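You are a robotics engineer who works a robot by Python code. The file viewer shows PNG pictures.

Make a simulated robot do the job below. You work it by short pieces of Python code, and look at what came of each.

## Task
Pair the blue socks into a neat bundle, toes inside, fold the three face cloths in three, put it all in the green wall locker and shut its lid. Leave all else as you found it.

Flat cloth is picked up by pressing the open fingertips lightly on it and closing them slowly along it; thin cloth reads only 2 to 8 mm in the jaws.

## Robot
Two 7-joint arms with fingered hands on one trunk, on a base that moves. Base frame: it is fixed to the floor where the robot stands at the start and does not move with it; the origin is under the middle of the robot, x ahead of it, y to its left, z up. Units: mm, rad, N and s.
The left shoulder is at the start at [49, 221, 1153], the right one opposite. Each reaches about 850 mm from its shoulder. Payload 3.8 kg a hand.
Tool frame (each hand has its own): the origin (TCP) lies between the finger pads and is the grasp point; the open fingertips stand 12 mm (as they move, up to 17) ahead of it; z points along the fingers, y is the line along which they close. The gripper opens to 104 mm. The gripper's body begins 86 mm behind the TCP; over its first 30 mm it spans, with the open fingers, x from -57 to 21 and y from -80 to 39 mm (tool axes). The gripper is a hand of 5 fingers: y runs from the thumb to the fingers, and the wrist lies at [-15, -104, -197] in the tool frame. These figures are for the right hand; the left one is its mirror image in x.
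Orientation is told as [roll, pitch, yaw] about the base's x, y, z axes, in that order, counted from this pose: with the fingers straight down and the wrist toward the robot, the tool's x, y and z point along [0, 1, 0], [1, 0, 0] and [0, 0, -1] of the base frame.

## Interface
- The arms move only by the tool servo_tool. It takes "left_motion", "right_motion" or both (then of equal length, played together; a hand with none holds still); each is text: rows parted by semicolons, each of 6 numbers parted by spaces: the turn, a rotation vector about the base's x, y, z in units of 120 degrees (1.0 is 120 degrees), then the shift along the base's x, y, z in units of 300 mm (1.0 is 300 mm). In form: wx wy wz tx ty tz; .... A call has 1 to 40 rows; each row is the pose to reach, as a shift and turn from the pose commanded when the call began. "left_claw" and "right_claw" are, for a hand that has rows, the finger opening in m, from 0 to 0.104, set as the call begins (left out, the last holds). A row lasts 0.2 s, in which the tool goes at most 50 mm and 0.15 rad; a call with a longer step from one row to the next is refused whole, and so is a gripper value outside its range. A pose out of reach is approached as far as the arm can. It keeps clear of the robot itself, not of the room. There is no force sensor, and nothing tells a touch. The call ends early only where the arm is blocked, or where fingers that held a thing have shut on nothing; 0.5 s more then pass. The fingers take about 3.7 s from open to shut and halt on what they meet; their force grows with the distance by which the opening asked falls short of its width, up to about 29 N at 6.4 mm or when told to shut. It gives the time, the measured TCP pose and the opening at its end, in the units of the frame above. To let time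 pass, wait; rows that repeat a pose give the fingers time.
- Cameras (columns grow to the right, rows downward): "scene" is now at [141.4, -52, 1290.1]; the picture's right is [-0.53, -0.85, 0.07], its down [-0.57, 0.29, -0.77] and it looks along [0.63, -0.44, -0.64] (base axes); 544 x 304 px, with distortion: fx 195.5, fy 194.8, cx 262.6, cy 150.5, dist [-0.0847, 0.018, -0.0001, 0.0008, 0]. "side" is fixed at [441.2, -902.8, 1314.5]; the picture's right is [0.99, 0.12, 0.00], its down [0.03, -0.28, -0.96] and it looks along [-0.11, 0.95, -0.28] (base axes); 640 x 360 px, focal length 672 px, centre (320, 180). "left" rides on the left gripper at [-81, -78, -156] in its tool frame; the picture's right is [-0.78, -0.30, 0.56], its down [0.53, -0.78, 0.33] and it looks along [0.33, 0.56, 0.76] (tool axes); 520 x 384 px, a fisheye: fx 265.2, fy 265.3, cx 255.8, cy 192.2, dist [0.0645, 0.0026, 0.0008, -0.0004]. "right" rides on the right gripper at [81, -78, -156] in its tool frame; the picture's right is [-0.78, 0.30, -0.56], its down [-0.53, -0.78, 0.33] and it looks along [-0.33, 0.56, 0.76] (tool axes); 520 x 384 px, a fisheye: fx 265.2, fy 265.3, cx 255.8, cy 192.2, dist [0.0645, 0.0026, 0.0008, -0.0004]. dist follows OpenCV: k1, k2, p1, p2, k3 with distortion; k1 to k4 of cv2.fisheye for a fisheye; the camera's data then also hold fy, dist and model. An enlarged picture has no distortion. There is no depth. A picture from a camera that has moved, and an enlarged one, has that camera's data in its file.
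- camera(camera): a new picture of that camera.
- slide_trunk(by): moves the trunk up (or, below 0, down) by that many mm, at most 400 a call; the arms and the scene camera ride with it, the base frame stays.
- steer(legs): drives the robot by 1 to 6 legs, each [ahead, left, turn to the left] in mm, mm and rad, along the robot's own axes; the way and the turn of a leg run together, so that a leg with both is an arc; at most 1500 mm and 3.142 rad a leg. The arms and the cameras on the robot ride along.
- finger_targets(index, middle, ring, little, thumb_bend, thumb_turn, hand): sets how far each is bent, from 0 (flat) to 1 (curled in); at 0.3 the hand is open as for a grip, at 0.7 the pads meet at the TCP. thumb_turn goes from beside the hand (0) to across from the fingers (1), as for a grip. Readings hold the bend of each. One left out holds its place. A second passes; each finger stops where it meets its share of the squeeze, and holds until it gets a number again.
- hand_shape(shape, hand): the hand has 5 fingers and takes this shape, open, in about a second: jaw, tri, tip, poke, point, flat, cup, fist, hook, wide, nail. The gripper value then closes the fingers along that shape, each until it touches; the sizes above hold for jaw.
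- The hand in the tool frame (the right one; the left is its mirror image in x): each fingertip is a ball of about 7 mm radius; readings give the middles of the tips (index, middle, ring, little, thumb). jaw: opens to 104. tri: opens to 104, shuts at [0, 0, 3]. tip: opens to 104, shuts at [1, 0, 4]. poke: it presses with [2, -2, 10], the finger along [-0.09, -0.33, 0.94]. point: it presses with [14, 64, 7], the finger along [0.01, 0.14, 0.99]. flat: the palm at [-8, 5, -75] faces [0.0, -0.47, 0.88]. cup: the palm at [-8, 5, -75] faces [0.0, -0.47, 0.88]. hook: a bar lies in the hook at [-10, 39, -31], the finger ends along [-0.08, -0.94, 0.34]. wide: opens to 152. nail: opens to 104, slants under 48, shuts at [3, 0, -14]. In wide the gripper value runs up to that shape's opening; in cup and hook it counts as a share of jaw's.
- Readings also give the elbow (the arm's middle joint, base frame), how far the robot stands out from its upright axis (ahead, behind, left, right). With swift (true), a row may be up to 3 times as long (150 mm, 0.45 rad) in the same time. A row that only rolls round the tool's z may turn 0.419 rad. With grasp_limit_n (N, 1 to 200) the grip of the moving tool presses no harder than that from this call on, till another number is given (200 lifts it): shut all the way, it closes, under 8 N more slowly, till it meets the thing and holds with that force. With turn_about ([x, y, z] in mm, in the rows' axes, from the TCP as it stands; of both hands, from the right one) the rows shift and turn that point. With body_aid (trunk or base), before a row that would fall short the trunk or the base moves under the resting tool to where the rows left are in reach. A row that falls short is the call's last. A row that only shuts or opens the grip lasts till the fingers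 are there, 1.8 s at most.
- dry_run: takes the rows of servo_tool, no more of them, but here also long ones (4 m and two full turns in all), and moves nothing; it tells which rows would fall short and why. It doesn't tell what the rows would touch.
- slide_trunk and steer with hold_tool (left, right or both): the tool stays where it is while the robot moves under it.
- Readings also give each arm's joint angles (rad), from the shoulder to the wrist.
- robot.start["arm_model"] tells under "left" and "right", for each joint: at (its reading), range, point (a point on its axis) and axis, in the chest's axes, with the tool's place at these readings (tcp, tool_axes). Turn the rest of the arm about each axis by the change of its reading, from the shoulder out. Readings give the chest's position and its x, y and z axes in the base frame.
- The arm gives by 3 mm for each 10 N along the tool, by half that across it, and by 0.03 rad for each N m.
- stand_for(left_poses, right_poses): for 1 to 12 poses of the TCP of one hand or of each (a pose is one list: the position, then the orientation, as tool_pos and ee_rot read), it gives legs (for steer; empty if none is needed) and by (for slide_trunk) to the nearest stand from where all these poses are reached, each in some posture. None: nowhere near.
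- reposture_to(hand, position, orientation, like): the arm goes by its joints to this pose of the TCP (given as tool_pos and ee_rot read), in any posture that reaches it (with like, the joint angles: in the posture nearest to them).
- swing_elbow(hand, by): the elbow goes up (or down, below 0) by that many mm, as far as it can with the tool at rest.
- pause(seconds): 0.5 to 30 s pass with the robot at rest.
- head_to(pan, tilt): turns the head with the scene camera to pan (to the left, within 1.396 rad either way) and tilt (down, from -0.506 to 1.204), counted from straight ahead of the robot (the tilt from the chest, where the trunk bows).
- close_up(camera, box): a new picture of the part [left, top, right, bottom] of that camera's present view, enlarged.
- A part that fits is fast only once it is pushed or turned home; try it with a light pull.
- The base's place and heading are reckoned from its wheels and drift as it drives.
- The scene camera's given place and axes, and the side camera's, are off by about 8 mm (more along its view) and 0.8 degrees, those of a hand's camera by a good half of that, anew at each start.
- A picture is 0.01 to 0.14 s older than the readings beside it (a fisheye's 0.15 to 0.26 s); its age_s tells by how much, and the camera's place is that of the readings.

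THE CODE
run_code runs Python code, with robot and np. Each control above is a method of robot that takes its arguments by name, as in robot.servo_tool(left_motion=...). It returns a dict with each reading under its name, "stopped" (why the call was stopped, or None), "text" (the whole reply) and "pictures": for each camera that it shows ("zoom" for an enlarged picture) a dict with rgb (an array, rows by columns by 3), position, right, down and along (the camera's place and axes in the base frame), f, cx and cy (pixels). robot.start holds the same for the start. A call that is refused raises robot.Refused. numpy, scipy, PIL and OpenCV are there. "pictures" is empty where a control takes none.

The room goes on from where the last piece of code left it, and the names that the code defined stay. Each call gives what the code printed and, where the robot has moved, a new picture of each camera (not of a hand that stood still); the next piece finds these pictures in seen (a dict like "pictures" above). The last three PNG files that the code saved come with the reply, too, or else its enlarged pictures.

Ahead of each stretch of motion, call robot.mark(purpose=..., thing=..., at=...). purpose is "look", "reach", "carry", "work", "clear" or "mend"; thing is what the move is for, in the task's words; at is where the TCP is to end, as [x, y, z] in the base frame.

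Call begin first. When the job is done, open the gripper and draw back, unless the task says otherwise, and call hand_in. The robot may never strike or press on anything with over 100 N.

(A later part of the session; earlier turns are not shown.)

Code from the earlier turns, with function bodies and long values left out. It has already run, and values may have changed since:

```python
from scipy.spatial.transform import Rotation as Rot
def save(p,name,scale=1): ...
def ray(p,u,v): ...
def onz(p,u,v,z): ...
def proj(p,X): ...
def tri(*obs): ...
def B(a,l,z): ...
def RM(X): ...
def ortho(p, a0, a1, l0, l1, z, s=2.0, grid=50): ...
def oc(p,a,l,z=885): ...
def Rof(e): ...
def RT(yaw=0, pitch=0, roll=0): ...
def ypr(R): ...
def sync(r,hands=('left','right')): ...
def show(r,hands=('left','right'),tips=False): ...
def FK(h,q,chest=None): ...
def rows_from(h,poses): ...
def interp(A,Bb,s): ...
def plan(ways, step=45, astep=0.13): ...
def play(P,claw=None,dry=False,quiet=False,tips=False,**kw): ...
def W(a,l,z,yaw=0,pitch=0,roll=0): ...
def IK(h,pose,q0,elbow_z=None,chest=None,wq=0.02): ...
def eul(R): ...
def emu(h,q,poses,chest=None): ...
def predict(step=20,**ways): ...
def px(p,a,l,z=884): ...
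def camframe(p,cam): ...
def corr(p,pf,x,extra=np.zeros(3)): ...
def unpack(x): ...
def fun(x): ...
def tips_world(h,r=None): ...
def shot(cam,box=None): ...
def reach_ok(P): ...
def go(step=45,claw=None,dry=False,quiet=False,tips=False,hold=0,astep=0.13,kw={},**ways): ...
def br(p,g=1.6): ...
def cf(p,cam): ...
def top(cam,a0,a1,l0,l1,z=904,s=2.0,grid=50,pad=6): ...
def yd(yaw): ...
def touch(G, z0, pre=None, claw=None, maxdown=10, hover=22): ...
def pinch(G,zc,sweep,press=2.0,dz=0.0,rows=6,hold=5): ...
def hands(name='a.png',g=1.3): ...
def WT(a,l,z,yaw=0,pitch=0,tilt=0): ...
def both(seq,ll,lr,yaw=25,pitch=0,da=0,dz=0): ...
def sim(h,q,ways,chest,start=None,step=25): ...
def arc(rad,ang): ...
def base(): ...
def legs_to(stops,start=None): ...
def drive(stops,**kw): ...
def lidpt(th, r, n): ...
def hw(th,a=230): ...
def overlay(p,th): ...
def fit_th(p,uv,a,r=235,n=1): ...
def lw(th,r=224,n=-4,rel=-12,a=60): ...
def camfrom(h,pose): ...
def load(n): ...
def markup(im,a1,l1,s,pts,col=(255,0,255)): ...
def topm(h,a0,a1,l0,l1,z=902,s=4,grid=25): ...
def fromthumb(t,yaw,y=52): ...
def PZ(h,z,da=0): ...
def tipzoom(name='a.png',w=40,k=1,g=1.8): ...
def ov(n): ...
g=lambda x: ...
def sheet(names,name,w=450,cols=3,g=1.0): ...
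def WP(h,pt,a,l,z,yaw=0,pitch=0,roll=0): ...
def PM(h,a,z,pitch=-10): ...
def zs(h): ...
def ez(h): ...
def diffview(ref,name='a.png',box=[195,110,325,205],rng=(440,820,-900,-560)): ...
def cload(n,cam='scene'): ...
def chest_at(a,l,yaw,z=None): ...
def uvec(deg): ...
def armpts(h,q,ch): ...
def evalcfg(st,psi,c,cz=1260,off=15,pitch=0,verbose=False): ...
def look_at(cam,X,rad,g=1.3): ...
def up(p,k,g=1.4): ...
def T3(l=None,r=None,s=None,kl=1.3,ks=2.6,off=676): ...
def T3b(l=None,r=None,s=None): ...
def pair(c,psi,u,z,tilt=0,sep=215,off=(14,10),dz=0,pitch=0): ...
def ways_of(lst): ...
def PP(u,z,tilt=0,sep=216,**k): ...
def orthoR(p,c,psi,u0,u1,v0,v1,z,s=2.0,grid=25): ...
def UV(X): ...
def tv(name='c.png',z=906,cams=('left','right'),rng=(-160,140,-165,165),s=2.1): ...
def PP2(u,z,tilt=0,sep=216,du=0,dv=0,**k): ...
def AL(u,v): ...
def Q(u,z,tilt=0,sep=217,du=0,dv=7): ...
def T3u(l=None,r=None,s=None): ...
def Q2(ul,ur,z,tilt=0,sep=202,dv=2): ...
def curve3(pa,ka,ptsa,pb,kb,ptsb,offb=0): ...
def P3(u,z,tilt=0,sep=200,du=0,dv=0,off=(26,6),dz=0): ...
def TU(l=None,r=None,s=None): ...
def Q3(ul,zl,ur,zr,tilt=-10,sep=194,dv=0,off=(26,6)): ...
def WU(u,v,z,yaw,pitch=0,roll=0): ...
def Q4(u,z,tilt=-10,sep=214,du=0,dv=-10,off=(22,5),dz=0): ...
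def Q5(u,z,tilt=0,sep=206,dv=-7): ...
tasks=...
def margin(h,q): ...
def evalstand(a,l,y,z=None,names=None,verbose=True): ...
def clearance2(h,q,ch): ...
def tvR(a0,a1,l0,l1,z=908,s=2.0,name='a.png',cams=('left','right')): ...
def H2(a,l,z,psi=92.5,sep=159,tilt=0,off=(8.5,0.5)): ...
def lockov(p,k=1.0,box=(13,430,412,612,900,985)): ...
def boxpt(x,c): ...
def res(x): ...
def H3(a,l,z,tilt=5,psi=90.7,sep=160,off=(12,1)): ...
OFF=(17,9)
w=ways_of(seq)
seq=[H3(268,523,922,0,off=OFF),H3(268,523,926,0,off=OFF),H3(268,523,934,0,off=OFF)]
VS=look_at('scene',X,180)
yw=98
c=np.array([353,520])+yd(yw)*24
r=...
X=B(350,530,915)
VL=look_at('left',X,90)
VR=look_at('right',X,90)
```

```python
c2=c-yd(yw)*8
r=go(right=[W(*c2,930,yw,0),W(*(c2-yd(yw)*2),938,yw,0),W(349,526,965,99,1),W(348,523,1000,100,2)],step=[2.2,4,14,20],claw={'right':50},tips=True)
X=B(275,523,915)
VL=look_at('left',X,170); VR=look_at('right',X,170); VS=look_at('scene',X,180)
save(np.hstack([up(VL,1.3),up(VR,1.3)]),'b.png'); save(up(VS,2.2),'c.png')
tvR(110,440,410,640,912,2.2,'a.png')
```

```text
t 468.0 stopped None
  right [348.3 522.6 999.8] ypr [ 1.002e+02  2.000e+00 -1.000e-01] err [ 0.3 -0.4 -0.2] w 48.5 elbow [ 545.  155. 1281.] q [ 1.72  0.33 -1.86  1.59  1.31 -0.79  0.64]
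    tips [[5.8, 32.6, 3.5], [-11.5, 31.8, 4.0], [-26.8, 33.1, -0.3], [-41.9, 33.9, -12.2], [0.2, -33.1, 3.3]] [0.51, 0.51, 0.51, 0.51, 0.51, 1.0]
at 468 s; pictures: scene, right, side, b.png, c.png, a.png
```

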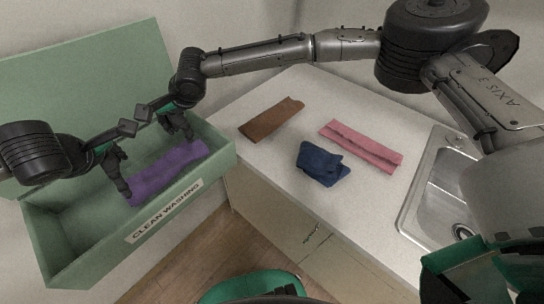

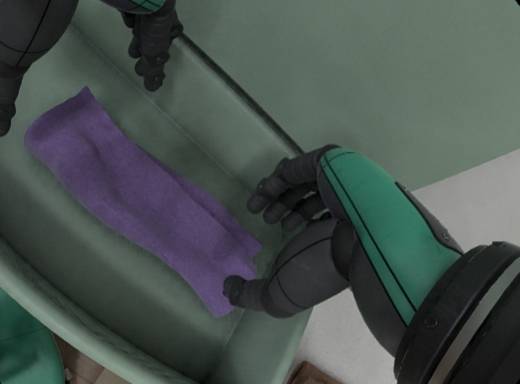

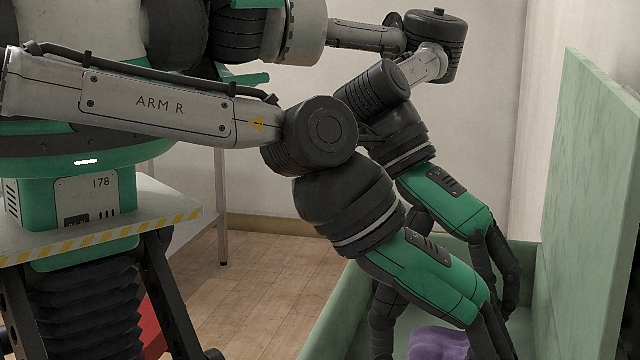

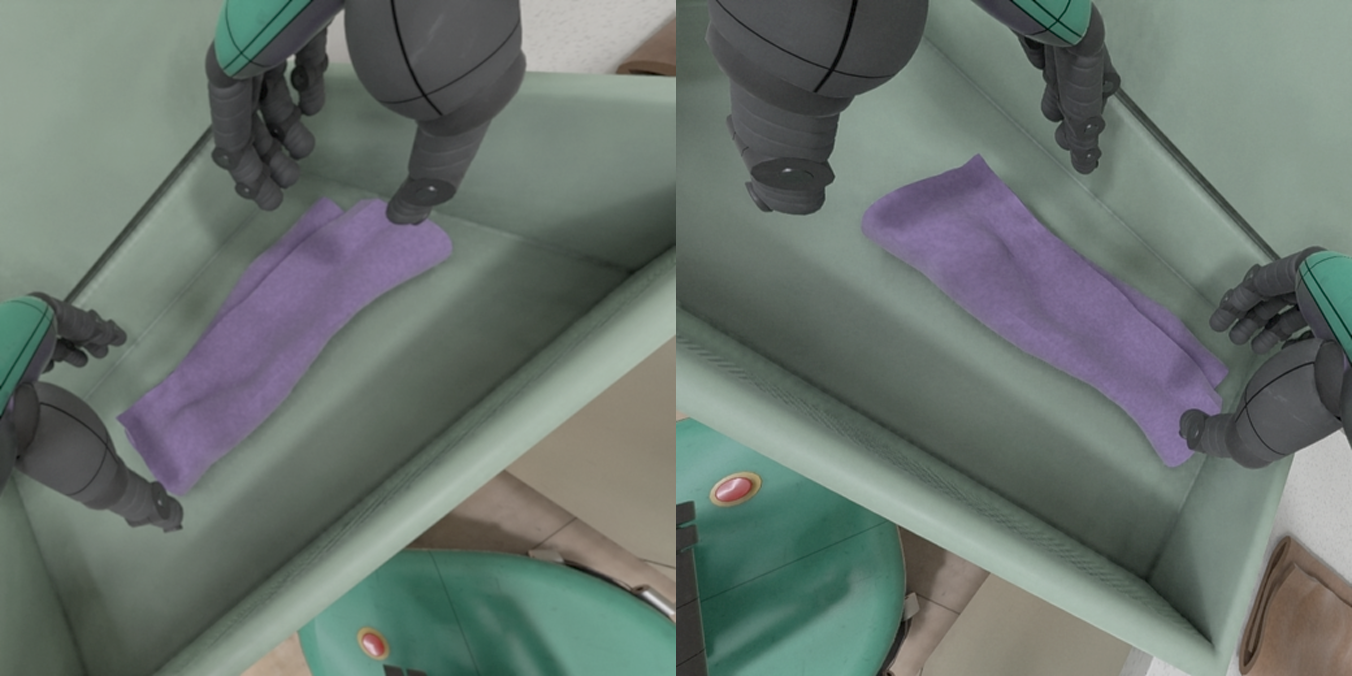

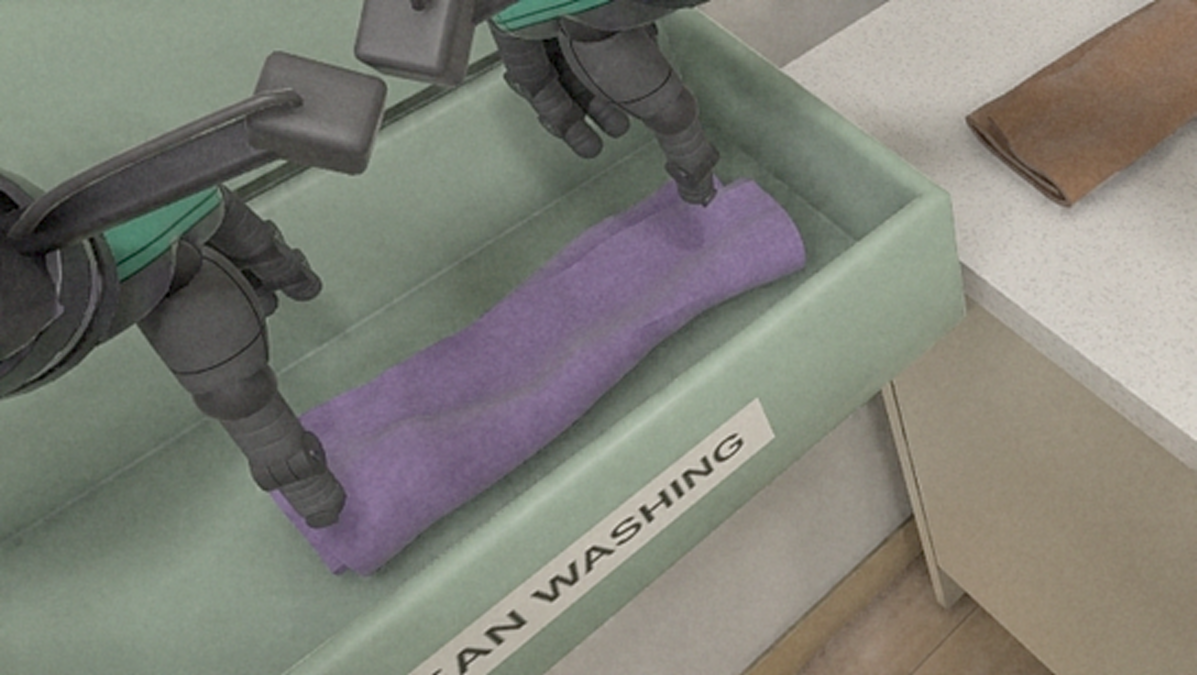

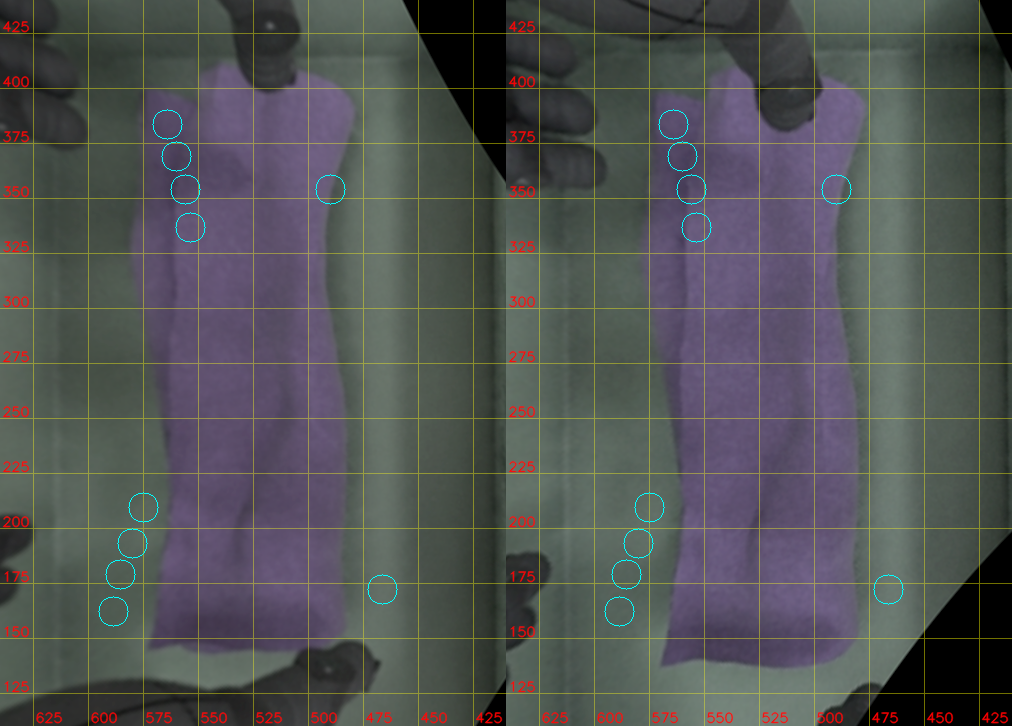

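```python
p=look_at('scene',B(650,230,915),300)
save(br({'rgb':ortho(p,470,830,0,520,918,2.0,25)},1.3),'a.png')
tasks['pink']={'left':W(715,250,923,-12,0),'right':W(717,72,923,10,0)}
for s in [(165,62,36),(160,75,38),(150,62,32),(170,70,40),(150,80,36)]:
    print(s); evalstand(*s,names=['pink'])
```

```text
(165, 62, 36)
   pink left err 0.0 marg 0.35 clr 122 [ 303.  379. 1163.] [ 1.27 -0.05 -1.46  0.95  1.08 -0.84  0.22]
   pink right err 0.0 marg 0.41 clr 368 [ 557. -267. 1225.] [ 1.32  1.31 -1.68  2.1   0.61 -1.17  1.54]
(160, 75, 38)
   pink left err 0.0 marg 0.24 clr 124 [ 300.  370. 1164.] [ 1.26 -0.16 -1.45  0.85  1.09 -0.83  0.18]
   pink right err 0.0 marg 0.38 clr 368 [ 549. -262. 1234.] [ 1.35  1.41 -1.73  2.13  0.61 -1.13  1.54]
(150, 62, 32)
   pink left err 0.0 marg 0.40 clr 122 [ 304.  383. 1164.] [ 1.27 -0.   -1.45  0.95  1.08 -0.83  0.24]
   pink right err 0.0 marg 0.52 clr 368 [ 536. -266. 1215.] [ 1.3   1.19 -1.63  2.    0.64 -1.15  1.46]
(170, 70, 40)
   pink left err 0.0 marg 0.24 clr 124 [ 300.  369. 1163.] [ 1.26 -0.16 -1.46  0.88  1.09 -0.84  0.17]
   pink right err 0.0 marg 0.33 clr 368 [ 564. -264. 1237.] [ 1.36  1.45 -1.76  2.19  0.59 -1.15  1.58]
(150, 80, 36)
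   pink left err 0.0 marg 0.25 clr 125 [ 301.  370. 1165.] [ 1.26 -0.15 -1.44  0.82  1.08 -0.83  0.18]
   pink right err 0.0 marg 0.43 clr 368 [ 535. -260. 1230.] [ 1.34  1.36 -1.7   2.08  0.63 -1.11  1.49]
at 468 s; pictures: a.png
```

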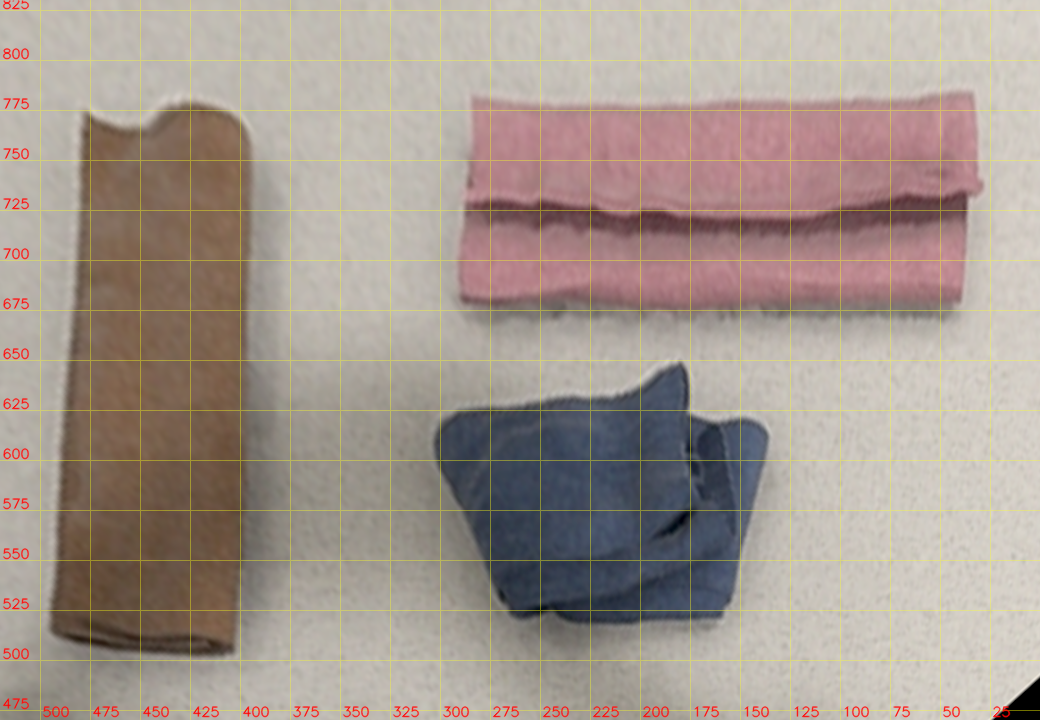

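```python
def ride(pose,frm,to):
    # where a pose fixed to the robot at stand frm lies when the robot is at stand to
    Rz=Rot.from_euler('z',to[2]-frm[2],degrees=True).as_matrix()
    return (B(to[0],to[1],0)+Rz@(pose[0]-B(frm[0],frm[1],0)),Rz@pose[1])
S2=(160,62,36); b0=base()
hl=ride(W(716,250,995,-12),S2,b0); hr=ride(W(718,72,995,10),S2,b0)
print(RM(hl[0]).round(),ypr(hl[1]),RM(hr[0]).round(),ypr(hr[1]))
Lw=[W(205,518,1040,72,4),W(320,500,1055,55,4),W(470,465,1045,28,2),hl]
Rw=[W(372,512,1045,98,3),W(490,460,1055,82,3),W(590,370,1040,55,2),hr]
predict(left=Lw,right=Rw)
P=plan({'left':Lw,'right':Rw},[30,45,45,45]); 
def camdist(P):
    return [int(np.linalg.norm((l[0]+l[1]@np.array([-81,-78,-156]))-(r_[0]+r_[1]@np.array([81,-78,-156])))) for l,r_ in zip(P['left'],P['right'])]
print(len(P['left']),camdist(P))
```

```text
[588. 428. 995.] [8. 0. 0.] [651. 261. 995.] [30.  0.  0.]
left end q [ 1.39 -0.04 -1.43  1.01  1.16 -0.94  0.24] elbow [ 154.  417. 1198.] min z 1198.0 l range 417.0 495.0 max q2 1.17 q6 -1.54 q4 2.33
right end q [ 1.87  1.34 -2.06  2.17  0.82 -1.21  1.47] elbow [ 611. -121. 1269.] min z 1269.0 l range -121.0 149.0 max q2 1.34 q6 -1.21 q4 2.17
13 [39, 40, 43, 47, 52, 46, 42, 39, 38, 34, 35, 40, 48]
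at 468 s; pictures: none, as the robot has not moved
```

```python
hl=ride(W(716,251,995,-14),S2,b0); hr=ride(W(718,71,995,12),S2,b0)
Lw=[W(200,518,1040,71,4),W(310,500,1055,52,4),W(465,468,1045,25,2),hl]
Rw=[W(375,512,1045,100,3),W(503,458,1055,86,3),W(605,362,1040,58,2),hr]
P=plan({'left':Lw,'right':Rw},[30,45,45,45]); print(camdist(P))
robot.mark(purpose='reach',thing='pink face cloth (folded)',at=list(B(724,71,923)))
r=go(left=Lw,right=Rw,step=[30,45,45,45],claw=104,quiet=True)
r=drive([S2])
tvR(640,810,0,320,916,2.1,'a.png')
X=B(724,160,915)
VL=shot('left'); VR=shot('right')
save(np.hstack([up(VL,1.3),up(VR,1.3)]),'b.png')
```

```text
[45, 52, 59, 67, 75, 84, 77, 72, 69, 67, 59, 54, 53, 57]
t 473.4 stopped None
  left [716.4 249.1 994.9] ypr [-14.2  -0.1   0. ] err [0. 0. 0.] w 102.9 elbow [ 305.  390. 1203.] q [ 1.4  -0.04 -1.46  1.    1.22 -0.92  0.19]
  right [717.8  69.2 995.2] ypr [11.7  0.   0. ] err [0. 0. 0.] w 98.8 elbow [ 545. -280. 1265.] q [ 1.82  1.36 -2.    2.17  0.82 -1.19  1.42]
base [162.5  64.3  36. ] [630.0, 380.0, 350.0, 570.0]
at 473 s; pictures: scene, right, left, side, a.png, b.png
```

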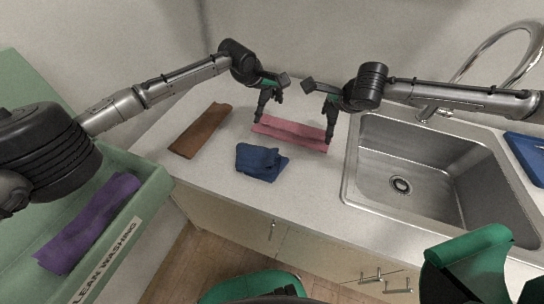

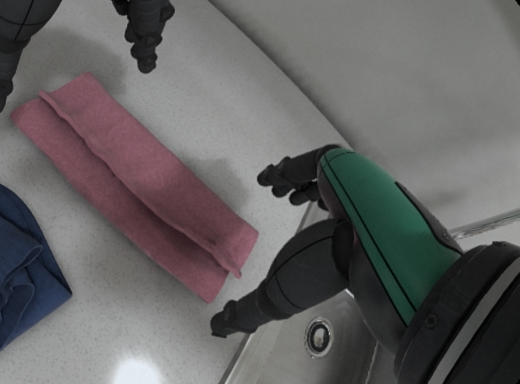

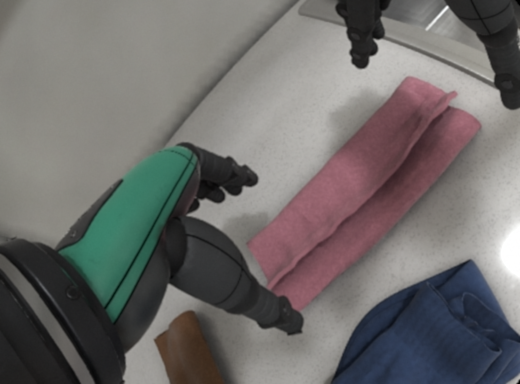

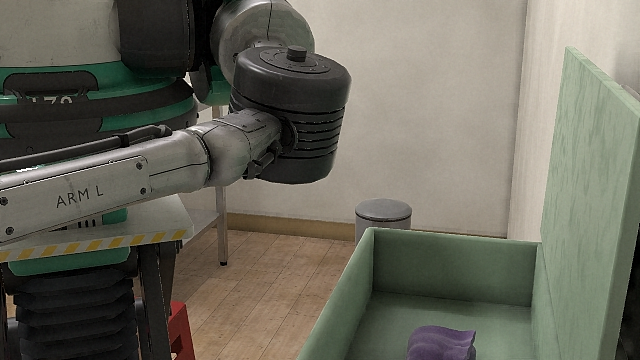

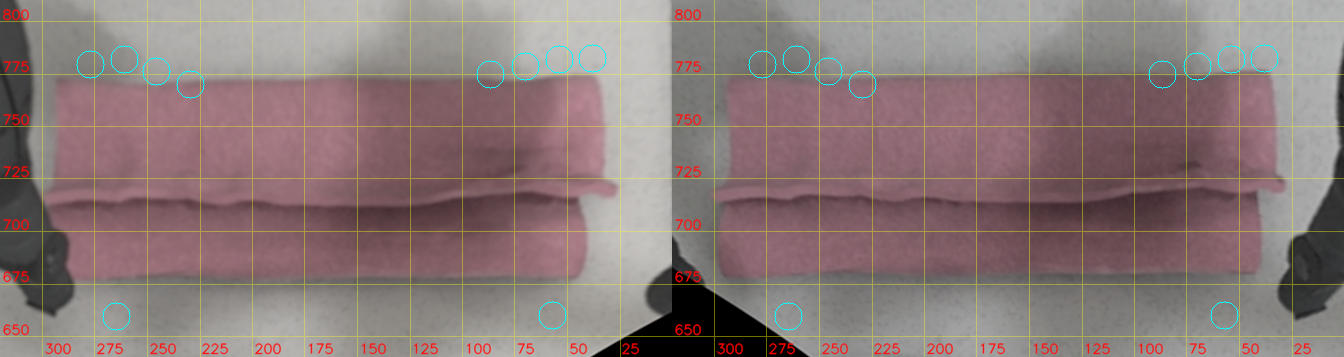

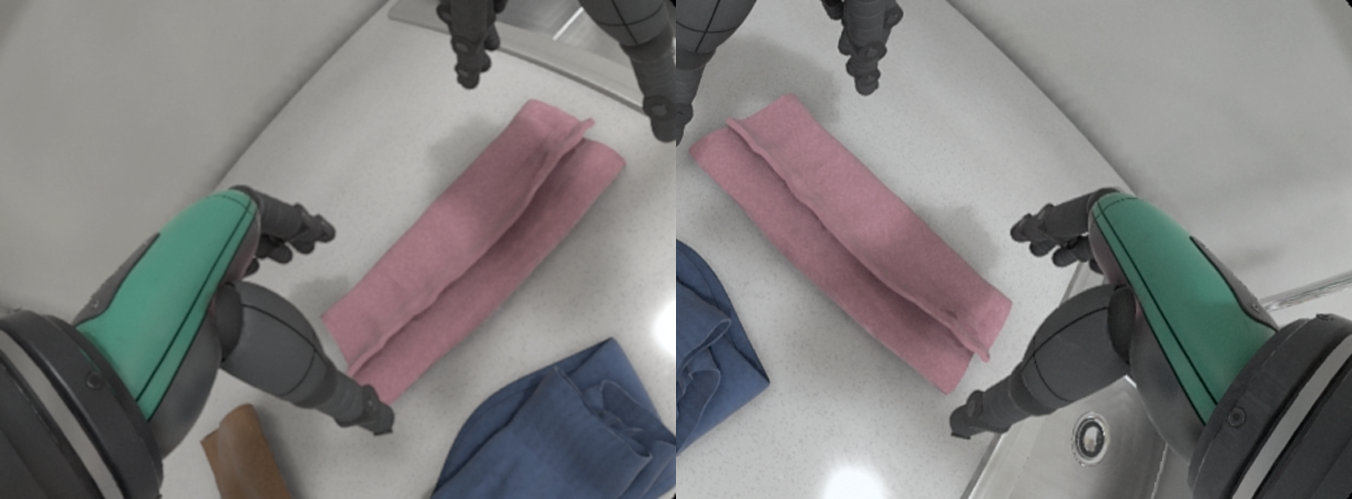

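```python
PL=(725,254); PR=(727.5,74); YL,YR=-9,8
r=go(left=[W(*PL,955,YL),W(*PL,935,YL),W(*PL,924,YL)],right=[W(*PR,955,YR),W(*PR,935,YR),W(*PR,924,YR)],step=[22,12,6],quiet=True)
show(r)
VL=shot('left'); VR=shot('right')
save(np.hstack([up(VL,1.3),up(VR,1.3)]),'a.png')
```

```text
t 475.5 stopped None
  left [725.2 252.7 924.2] ypr [-9.1  0.   0.1] err [ 0.2 -1.3  0.2] w 102.9 elbow [ 310.  365. 1173.] q [ 1.3  -0.11 -1.5   0.84  1.12 -0.81  0.25]
  right [728.4  72.6 923.9] ypr [8.1 0.1 0. ] err [ 0.9 -1.4 -0.1] w 98.8 elbow [ 563. -253. 1251.] q [ 1.66  1.25 -2.04  2.04  0.67 -1.11  1.61]
at 476 s; pictures: scene, right, left, side, a.png
```

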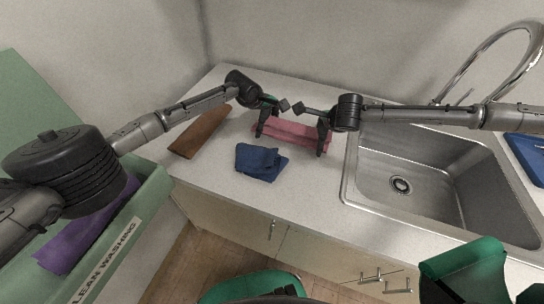

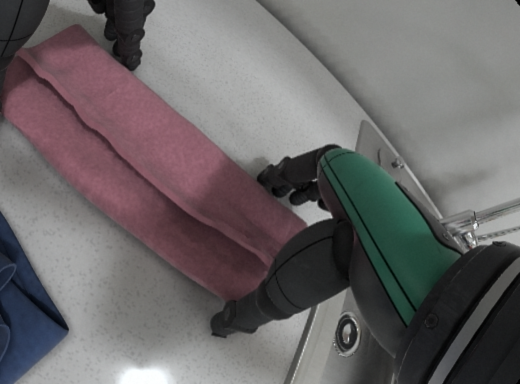

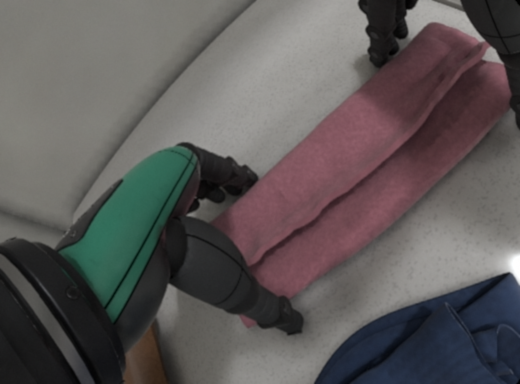

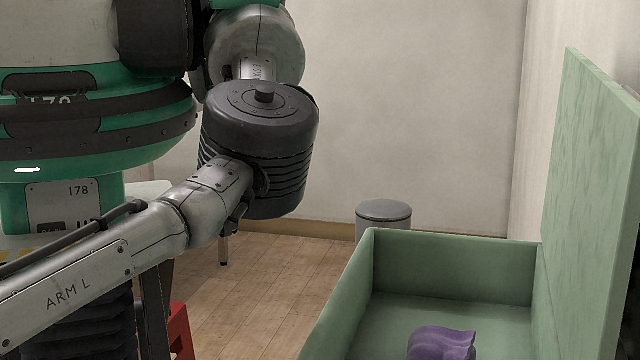

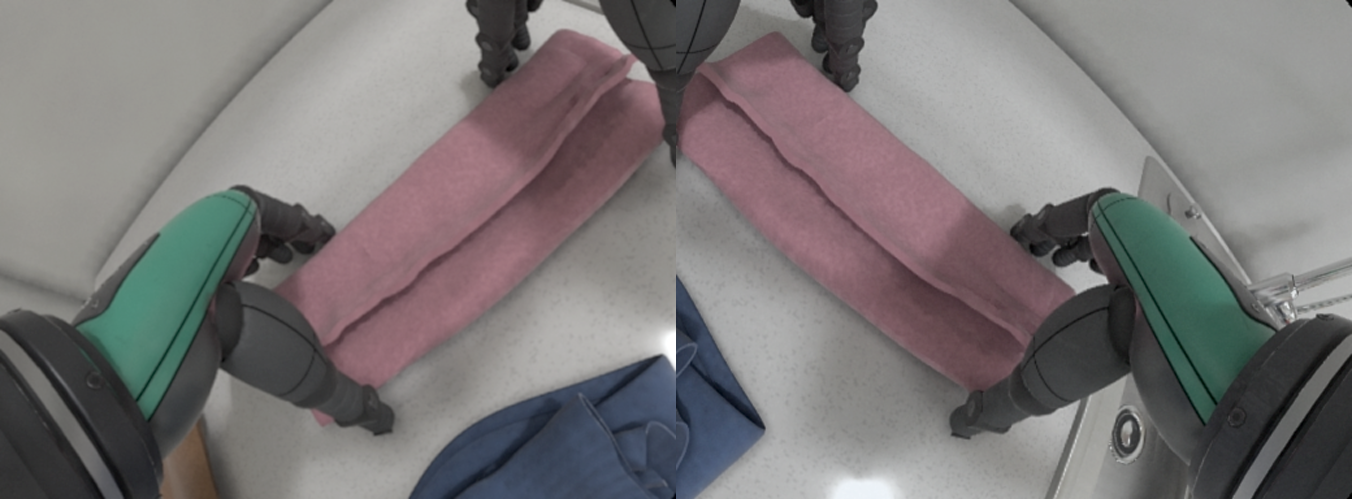

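```python
r=go(left=[W(*PL,923.5,YL)],right=[W(*PR,923.5,YR)],claw=36,hold=2,tips=True)
X=B(724,160,930)
VL=shot('left'); VR=shot('right'); VS=look_at('scene',X,170)
save(np.hstack([up(VL,1.3),up(VR,1.3)]),'b.png'); save(up(VS,2.4),'c.png')
```

```text
t 477.8 stopped None
  left [725.2 253.5 924.6] ypr [-9.1  0.   0.1] err [ 0.2 -0.5  1.1] w 18.5 elbow [ 308.  365. 1173.] q [ 1.3  -0.11 -1.5   0.84  1.12 -0.81  0.24]
    tips [[-6.2, 15.9, 3.5], [10.8, 17.0, 3.7], [27.4, 12.8, 1.2], [43.1, 13.8, -11.6], [-1.5, -14.8, 2.9]] [0.63, 0.64, 0.66, 0.66, 0.63, 1.0]
  right [728.5  73.1 923.9] ypr [8.1 0.  0. ] err [ 1.  -0.9  0.4] w 21.5 elbow [ 563. -253. 1251.] q [ 1.65  1.25 -2.04  2.04  0.67 -1.11  1.61]
    tips [[6.3, 14.8, 3.2], [-10.4, 16.2, 2.8], [-26.5, 13.2, 0.6], [-42.5, 15.2, -12.0], [0.7, -14.5, 1.7]] [0.64, 0.63, 0.66, 0.66, 0.62, 1.0]
at 478 s; pictures: scene, right, left, side, b.png, c.png
```

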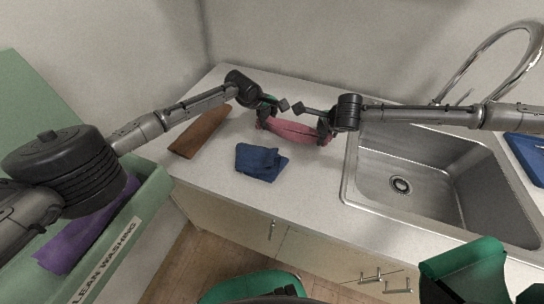

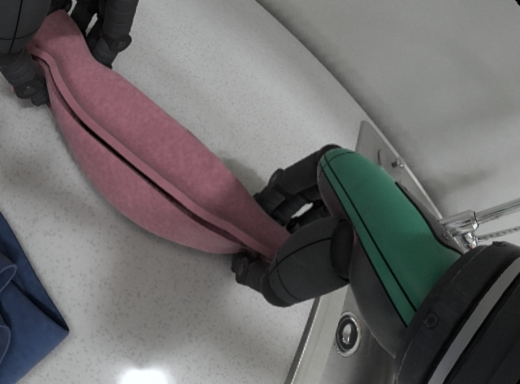

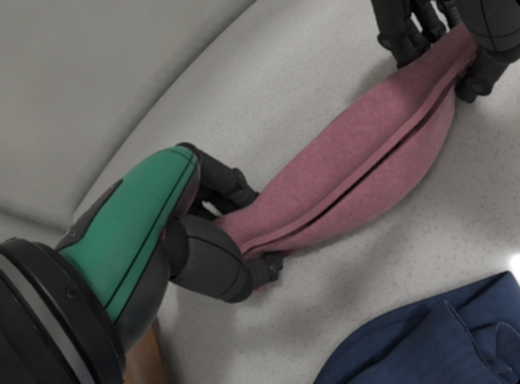

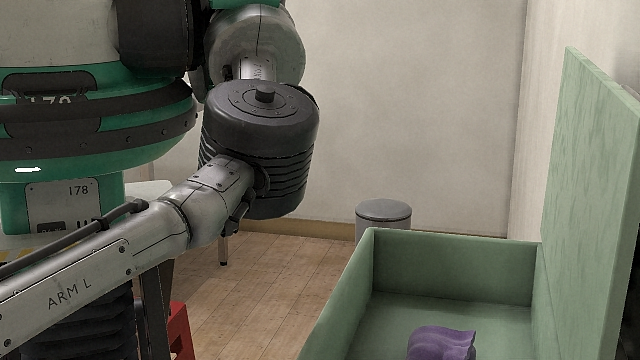

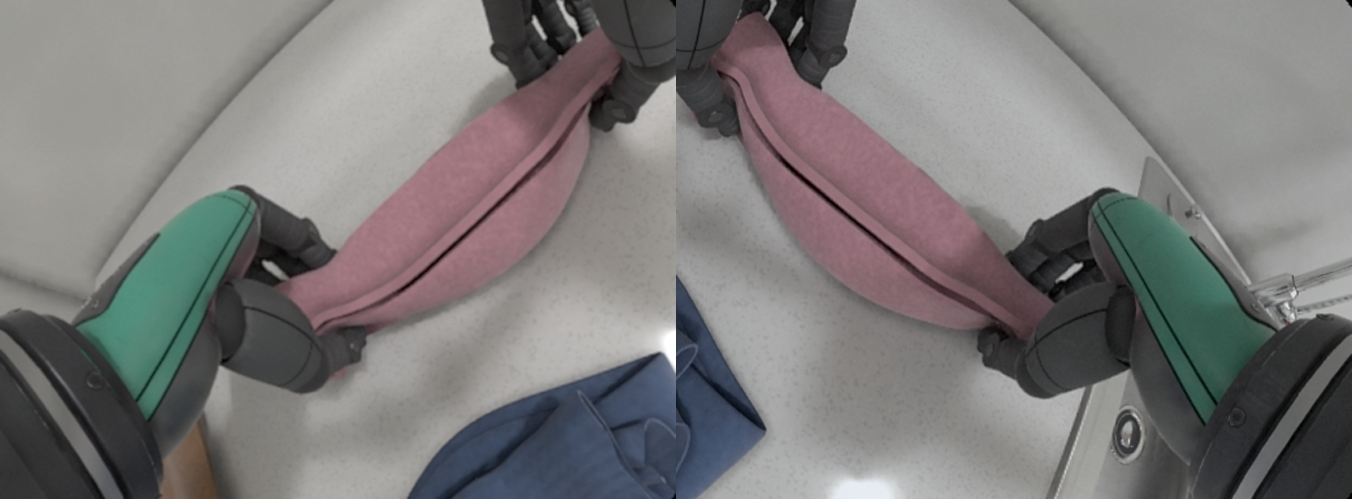

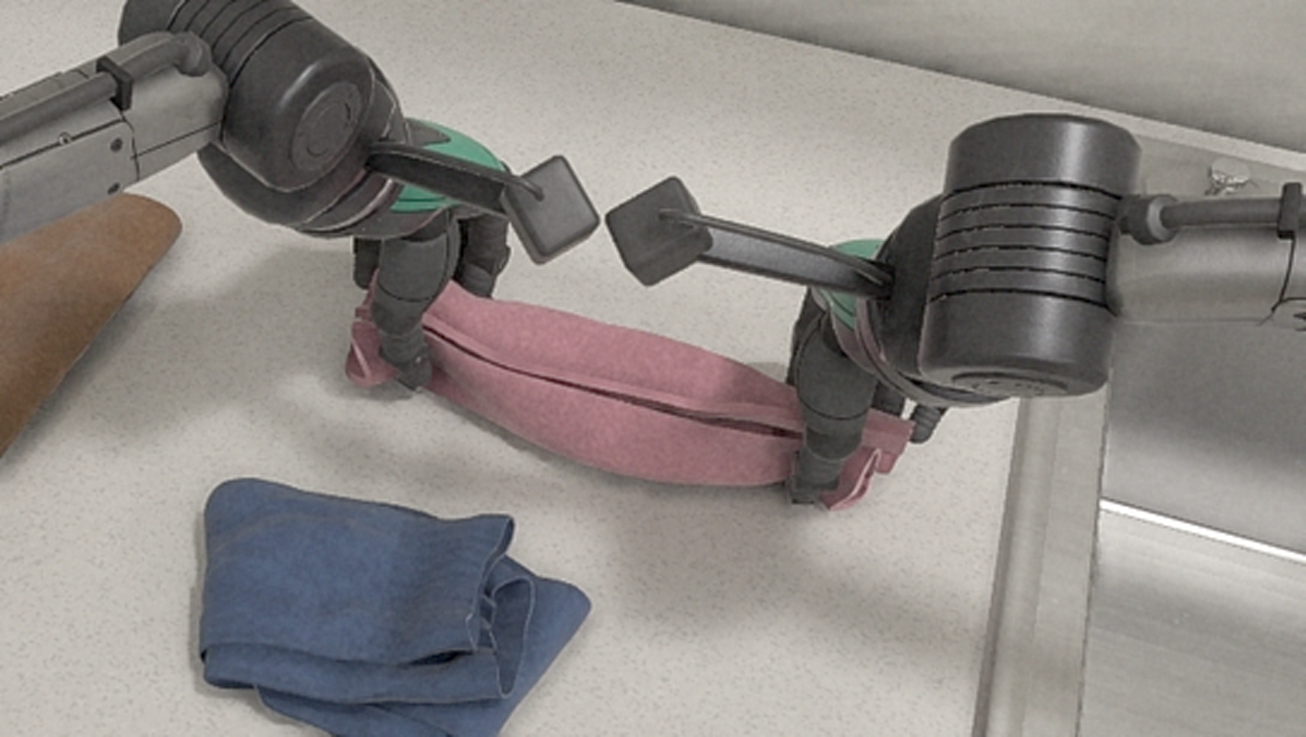

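```python
robot.mark(purpose='carry',thing='pink face cloth',at=list(B(353,526,940)))
seq=[H3(726,164,945,0,0.8,180,(10,7.5)),H3(712,168,1000,2,3,180,(12,9)),H3(680,178,1050,4,8,180,(13,10))]
r=go(step=[9,24,28],tips=True,**ways_of(seq))
r=drive([(131,61,56)])
seq=[H3(480,415,1056,5,46,180,(13,10)),H3(385,485,1056,6,68,180,(13,10)),H3(290,518,1046,6,86,180,(13,9)),H3(263,525,1015,5,90.7,180,(13,8)),H3(262,526,968,3,90.7,180,(13,8))]
w=ways_of(seq); predict(**w); print(camdist(plan(w,35)))
d=go(dry=True,step=35,**w)
```

```text
t 481.0 stopped None
  left [ 667.7  266.9 1050.1] ypr [-5.2  4.2 -0.7] err [ 0.2 -0.3  0.1] w 18.9 elbow [ 283.  433. 1229.] q [ 1.49  0.13 -1.43  1.3   1.18 -1.14  0.49]
    tips [[-5.8, 15.1, 3.7], [11.5, 15.2, 4.1], [26.7, 9.8, 1.4], [43.1, 12.2, -12.0], [0.0, -17.7, 2.7]] [0.64, 0.64, 0.68, 0.68, 0.62, 1.0]
  right [ 692.    88.1 1050.2] ypr [18.   4.   0.5] err [-0.5 -0.8  0.2] w 20.0 elbow [ 546. -278. 1277.] q [ 1.91  1.35 -1.91  2.2   1.06 -1.28  1.25]
    tips [[6.2, 15.6, 4.0], [-10.4, 16.2, 2.8], [-27.0, 10.2, 0.3], [-43.0, 12.3, -12.0], [-0.2, -19.1, 2.0]] [0.63, 0.64, 0.68, 0.68, 0.62, 1.0]
t 482.9 stopped None
  left [ 533.9  425.3 1050.1] ypr [14.9  4.1 -0.7] err [0. 0. 0.] w 18.5 elbow [ 116.  449. 1229.] q [ 1.49  0.13 -1.43  1.3   1.18 -1.14  0.49]
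  right [ 618.5  266.6 1049.7] ypr [38.1  4.1  0.8] err [0. 0. 0.] w 20.0 elbow [ 608. -128. 1277.] q [ 1.91  1.35 -1.91  2.2   1.06 -1.27  1.25]
base [130.3  58.7  55.9] [590.0, 380.0, 320.0, 570.0]
left end q [ 1.28  1.22 -1.54  2.31  0.7  -1.41  1.58] elbow [-190.  451. 1219.] min z 1219.0 l range 451.0 494.0 max q2 1.23 q6 -1.51 q4 2.33
right end q [ 1.62  0.31 -1.84  1.5   1.26 -0.79  0.63] elbow [ 537.  158. 1255.] min z 1255.0 l range -116.0 158.0 max q2 1.31 q6 -1.26 q4 2.19
[50, 50, 50, 52, 50, 49, 50, 52, 50, 49, 49, 51, 50, 49, 49, 49]
16 rows: every row is in reach
at 483 s; pictures: scene, right, left, side
```

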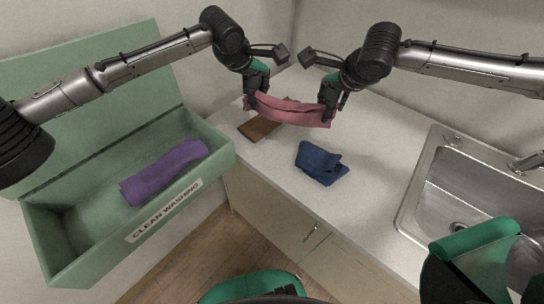

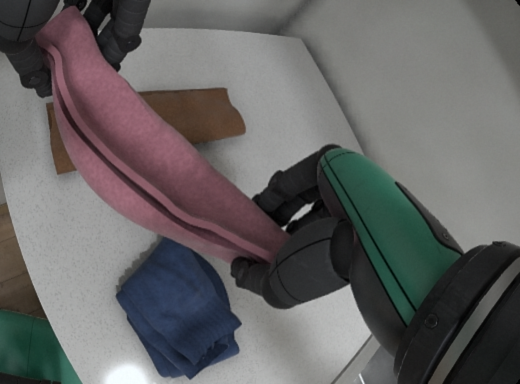

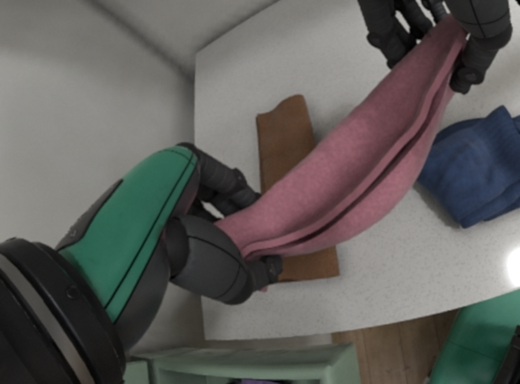

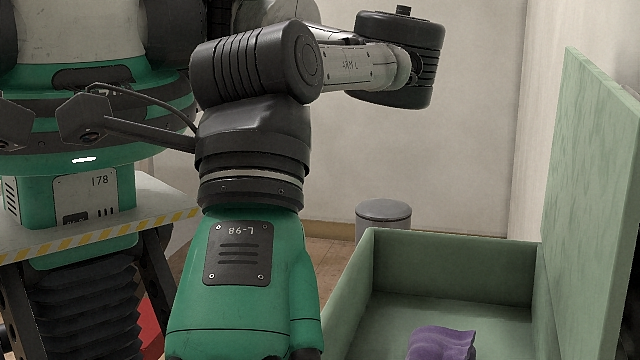

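```python
LB=(-6,419,417,628,896,985)
p=look_at('scene',B(250,510,930),300)
save(lockov(p,2.2,LB),'a.png')
save(br({'rgb':ortho(p,110,440,410,640,915,2.4,25)},1.3),'b.png')
```

```text
at 487 s; pictures: a.png, b.png
```

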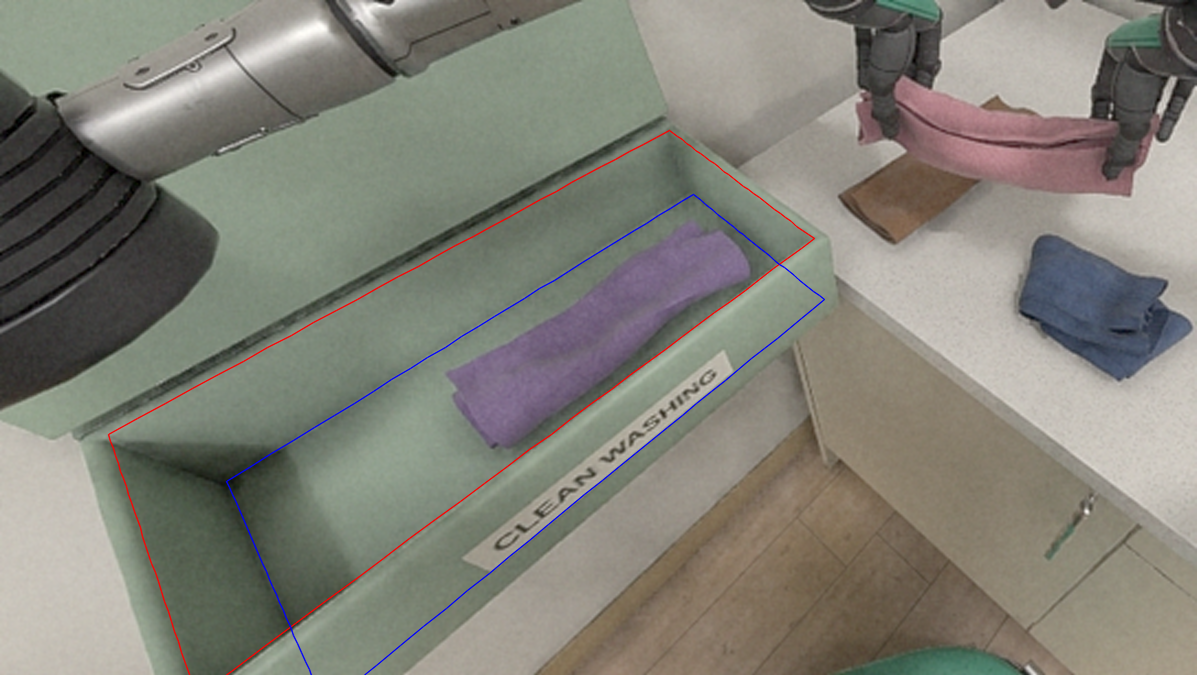

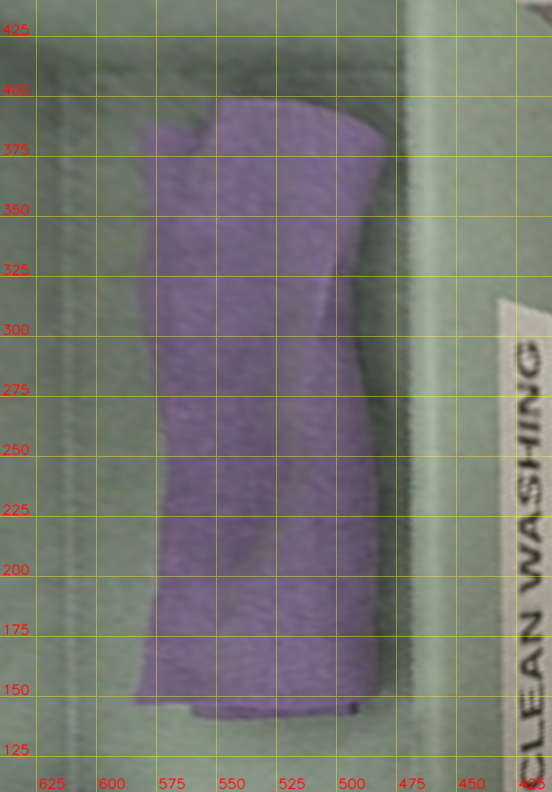

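```python
seq=seq+[H3(263,526,950,2,90.7,180,(12,8))]
w=ways_of(seq)
r=go(step=[38,38,36,24,18,10],tips=True,**w)
X=B(270,523,935)
VL=shot('left'); VR=shot('right'); VS=look_at('scene',X,200)
save(np.hstack([up(VL,1.3),up(VR,1.3)]),'b.png'); save(up(VS,2.2),'c.png')
```

```text
t 495.2 stopped None
  left [173.7 524.5 949.7] ypr [78.5  2.  -0.4] err [ 0.7 -0.4 -0.3] w 18.5 elbow [-185.  452. 1212.] q [ 1.24  1.19 -1.56  2.29  0.63 -1.4   1.62]
    tips [[-5.8, 15.1, 3.7], [11.5, 15.2, 4.1], [26.7, 9.8, 1.4], [43.1, 12.2, -12.0], [0.0, -17.7, 2.7]] [0.64, 0.64, 0.68, 0.68, 0.62, 1.0]
  right [353.  527.2 949.4] ypr [98.9  2.1  0.3] err [ 0.   0.1 -0.6] w 20.0 elbow [ 537.  158. 1245.] q [ 1.59  0.3  -1.85  1.5   1.2  -0.75  0.65]
    tips [[6.2, 15.6, 4.0], [-10.4, 16.2, 2.8], [-27.0, 10.2, 0.3], [-43.0, 12.3, -12.0], [-0.2, -19.1, 2.0]] [0.63, 0.64, 0.68, 0.68, 0.62, 1.0]
at 496 s; pictures: scene, right, left, side, b.png, c.png
```

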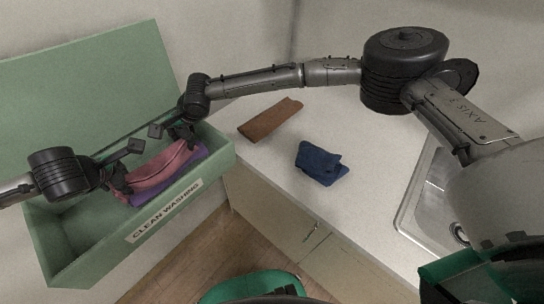

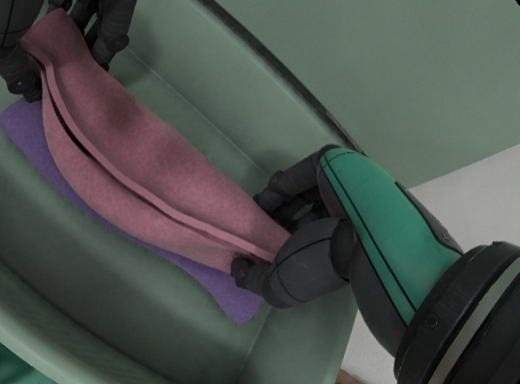

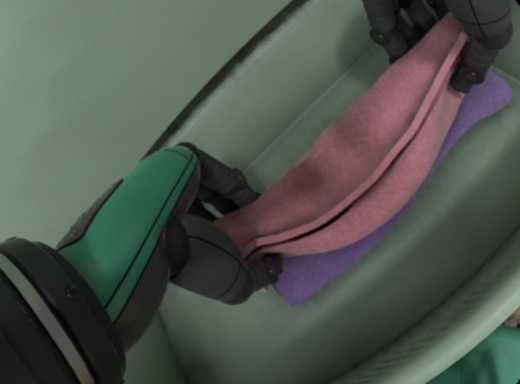

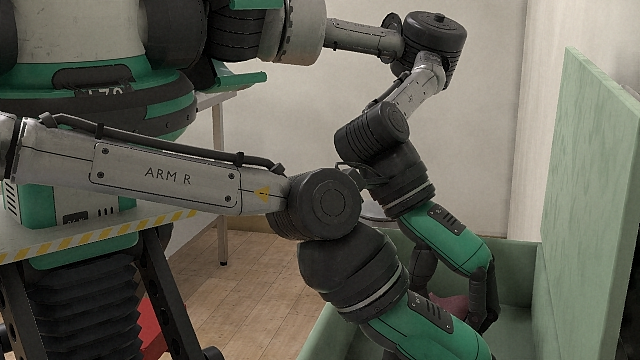

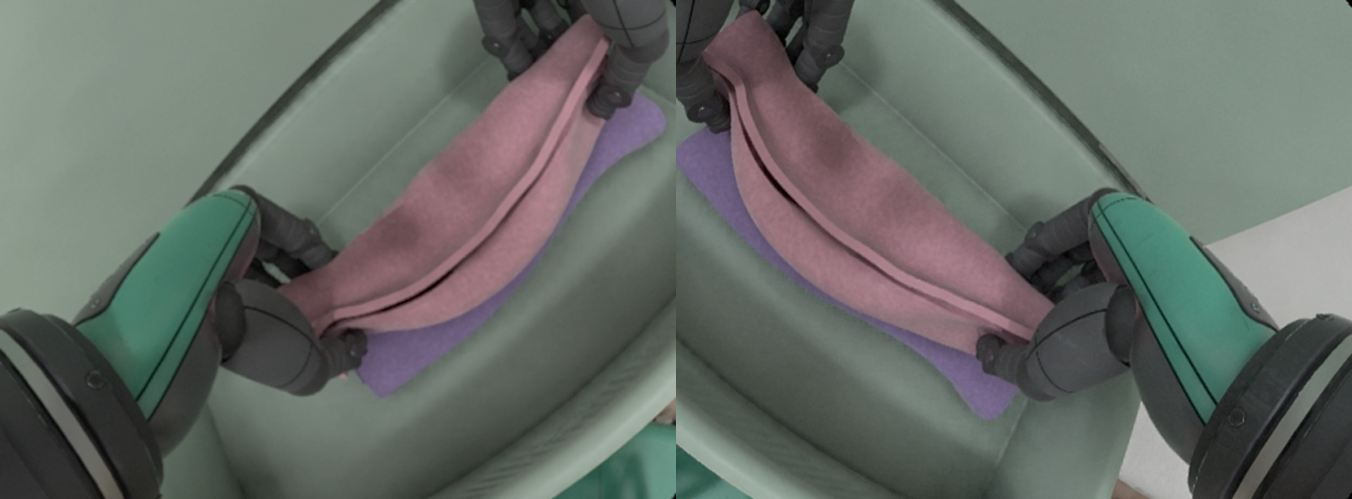

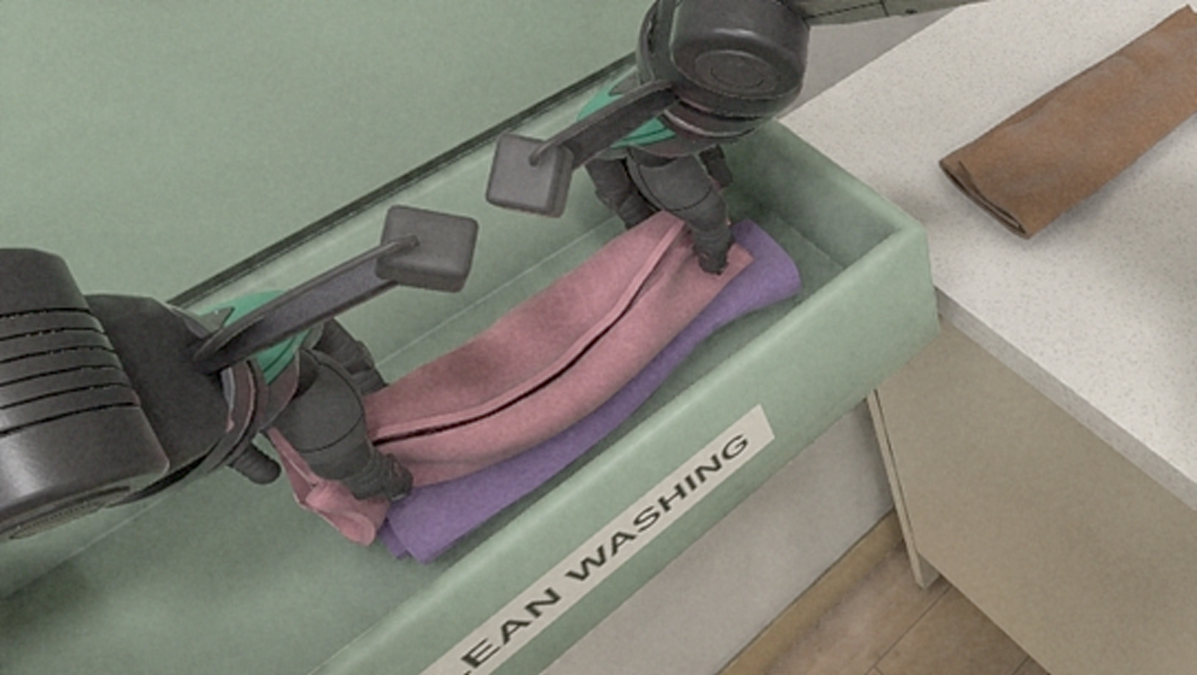

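```python
robot.mark(purpose='clear',thing='pink face cloth (let go in the locker)',at=list(B(353,526,1000)))
k=dict(psi=90.7,sep=180,off=(12,8))
seq=[H3(264,526,947,1,**k),H3(264,526,949,1,**k),H3(264,526,956,1,**k),H3(264,526,1005,3,**k)]
r=go(step=[0.55,0.35,2,16],claw=102,tips=True,**ways_of(seq))
X=B(265,523,935)
VL=look_at('left',X,170); VR=look_at('right',X,170); VS=look_at('scene',X,180)
save(np.hstack([up(VL,1.3),up(VR,1.3)]),'b.png'); save(up(VS,2.2),'c.png')
tvR(100,430,410,640,935,2.2,'a.png')
```

```text
t 500.5 stopped None
  left [ 174.6  524.1 1005.1] ypr [78.6  3.  -0.8] err [ 0.6 -0.8  0.1] w 95.5 elbow [-190.  452. 1226.] q [ 1.33  1.22 -1.45  2.34  0.8  -1.49  1.55]
    tips [[-5.9, 58.1, 3.2], [11.1, 57.9, 4.3], [27.3, 57.0, -0.1], [41.8, 53.3, -17.1], [0.1, -59.9, 2.4]] [0.32, 0.31, 0.31, 0.34, 0.34, 0.97]
  right [ 354.6  527.2 1005.4] ypr [98.9  2.9  0.5] err [0.6 0.1 0.4] w 97.7 elbow [ 542.  153. 1272.] q [ 1.68  0.33 -1.8   1.53  1.32 -0.84  0.59]
    tips [[6.1, 56.7, 2.6], [-10.7, 57.7, 3.6], [-26.7, 58.9, -0.1], [-42.6, 53.9, -18.1], [0.2, -58.8, 2.2]] [0.31, 0.31, 0.31, 0.33, 0.33, 0.98]
at 502 s; pictures: scene, right, left, side, b.png, c.png, a.png
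```

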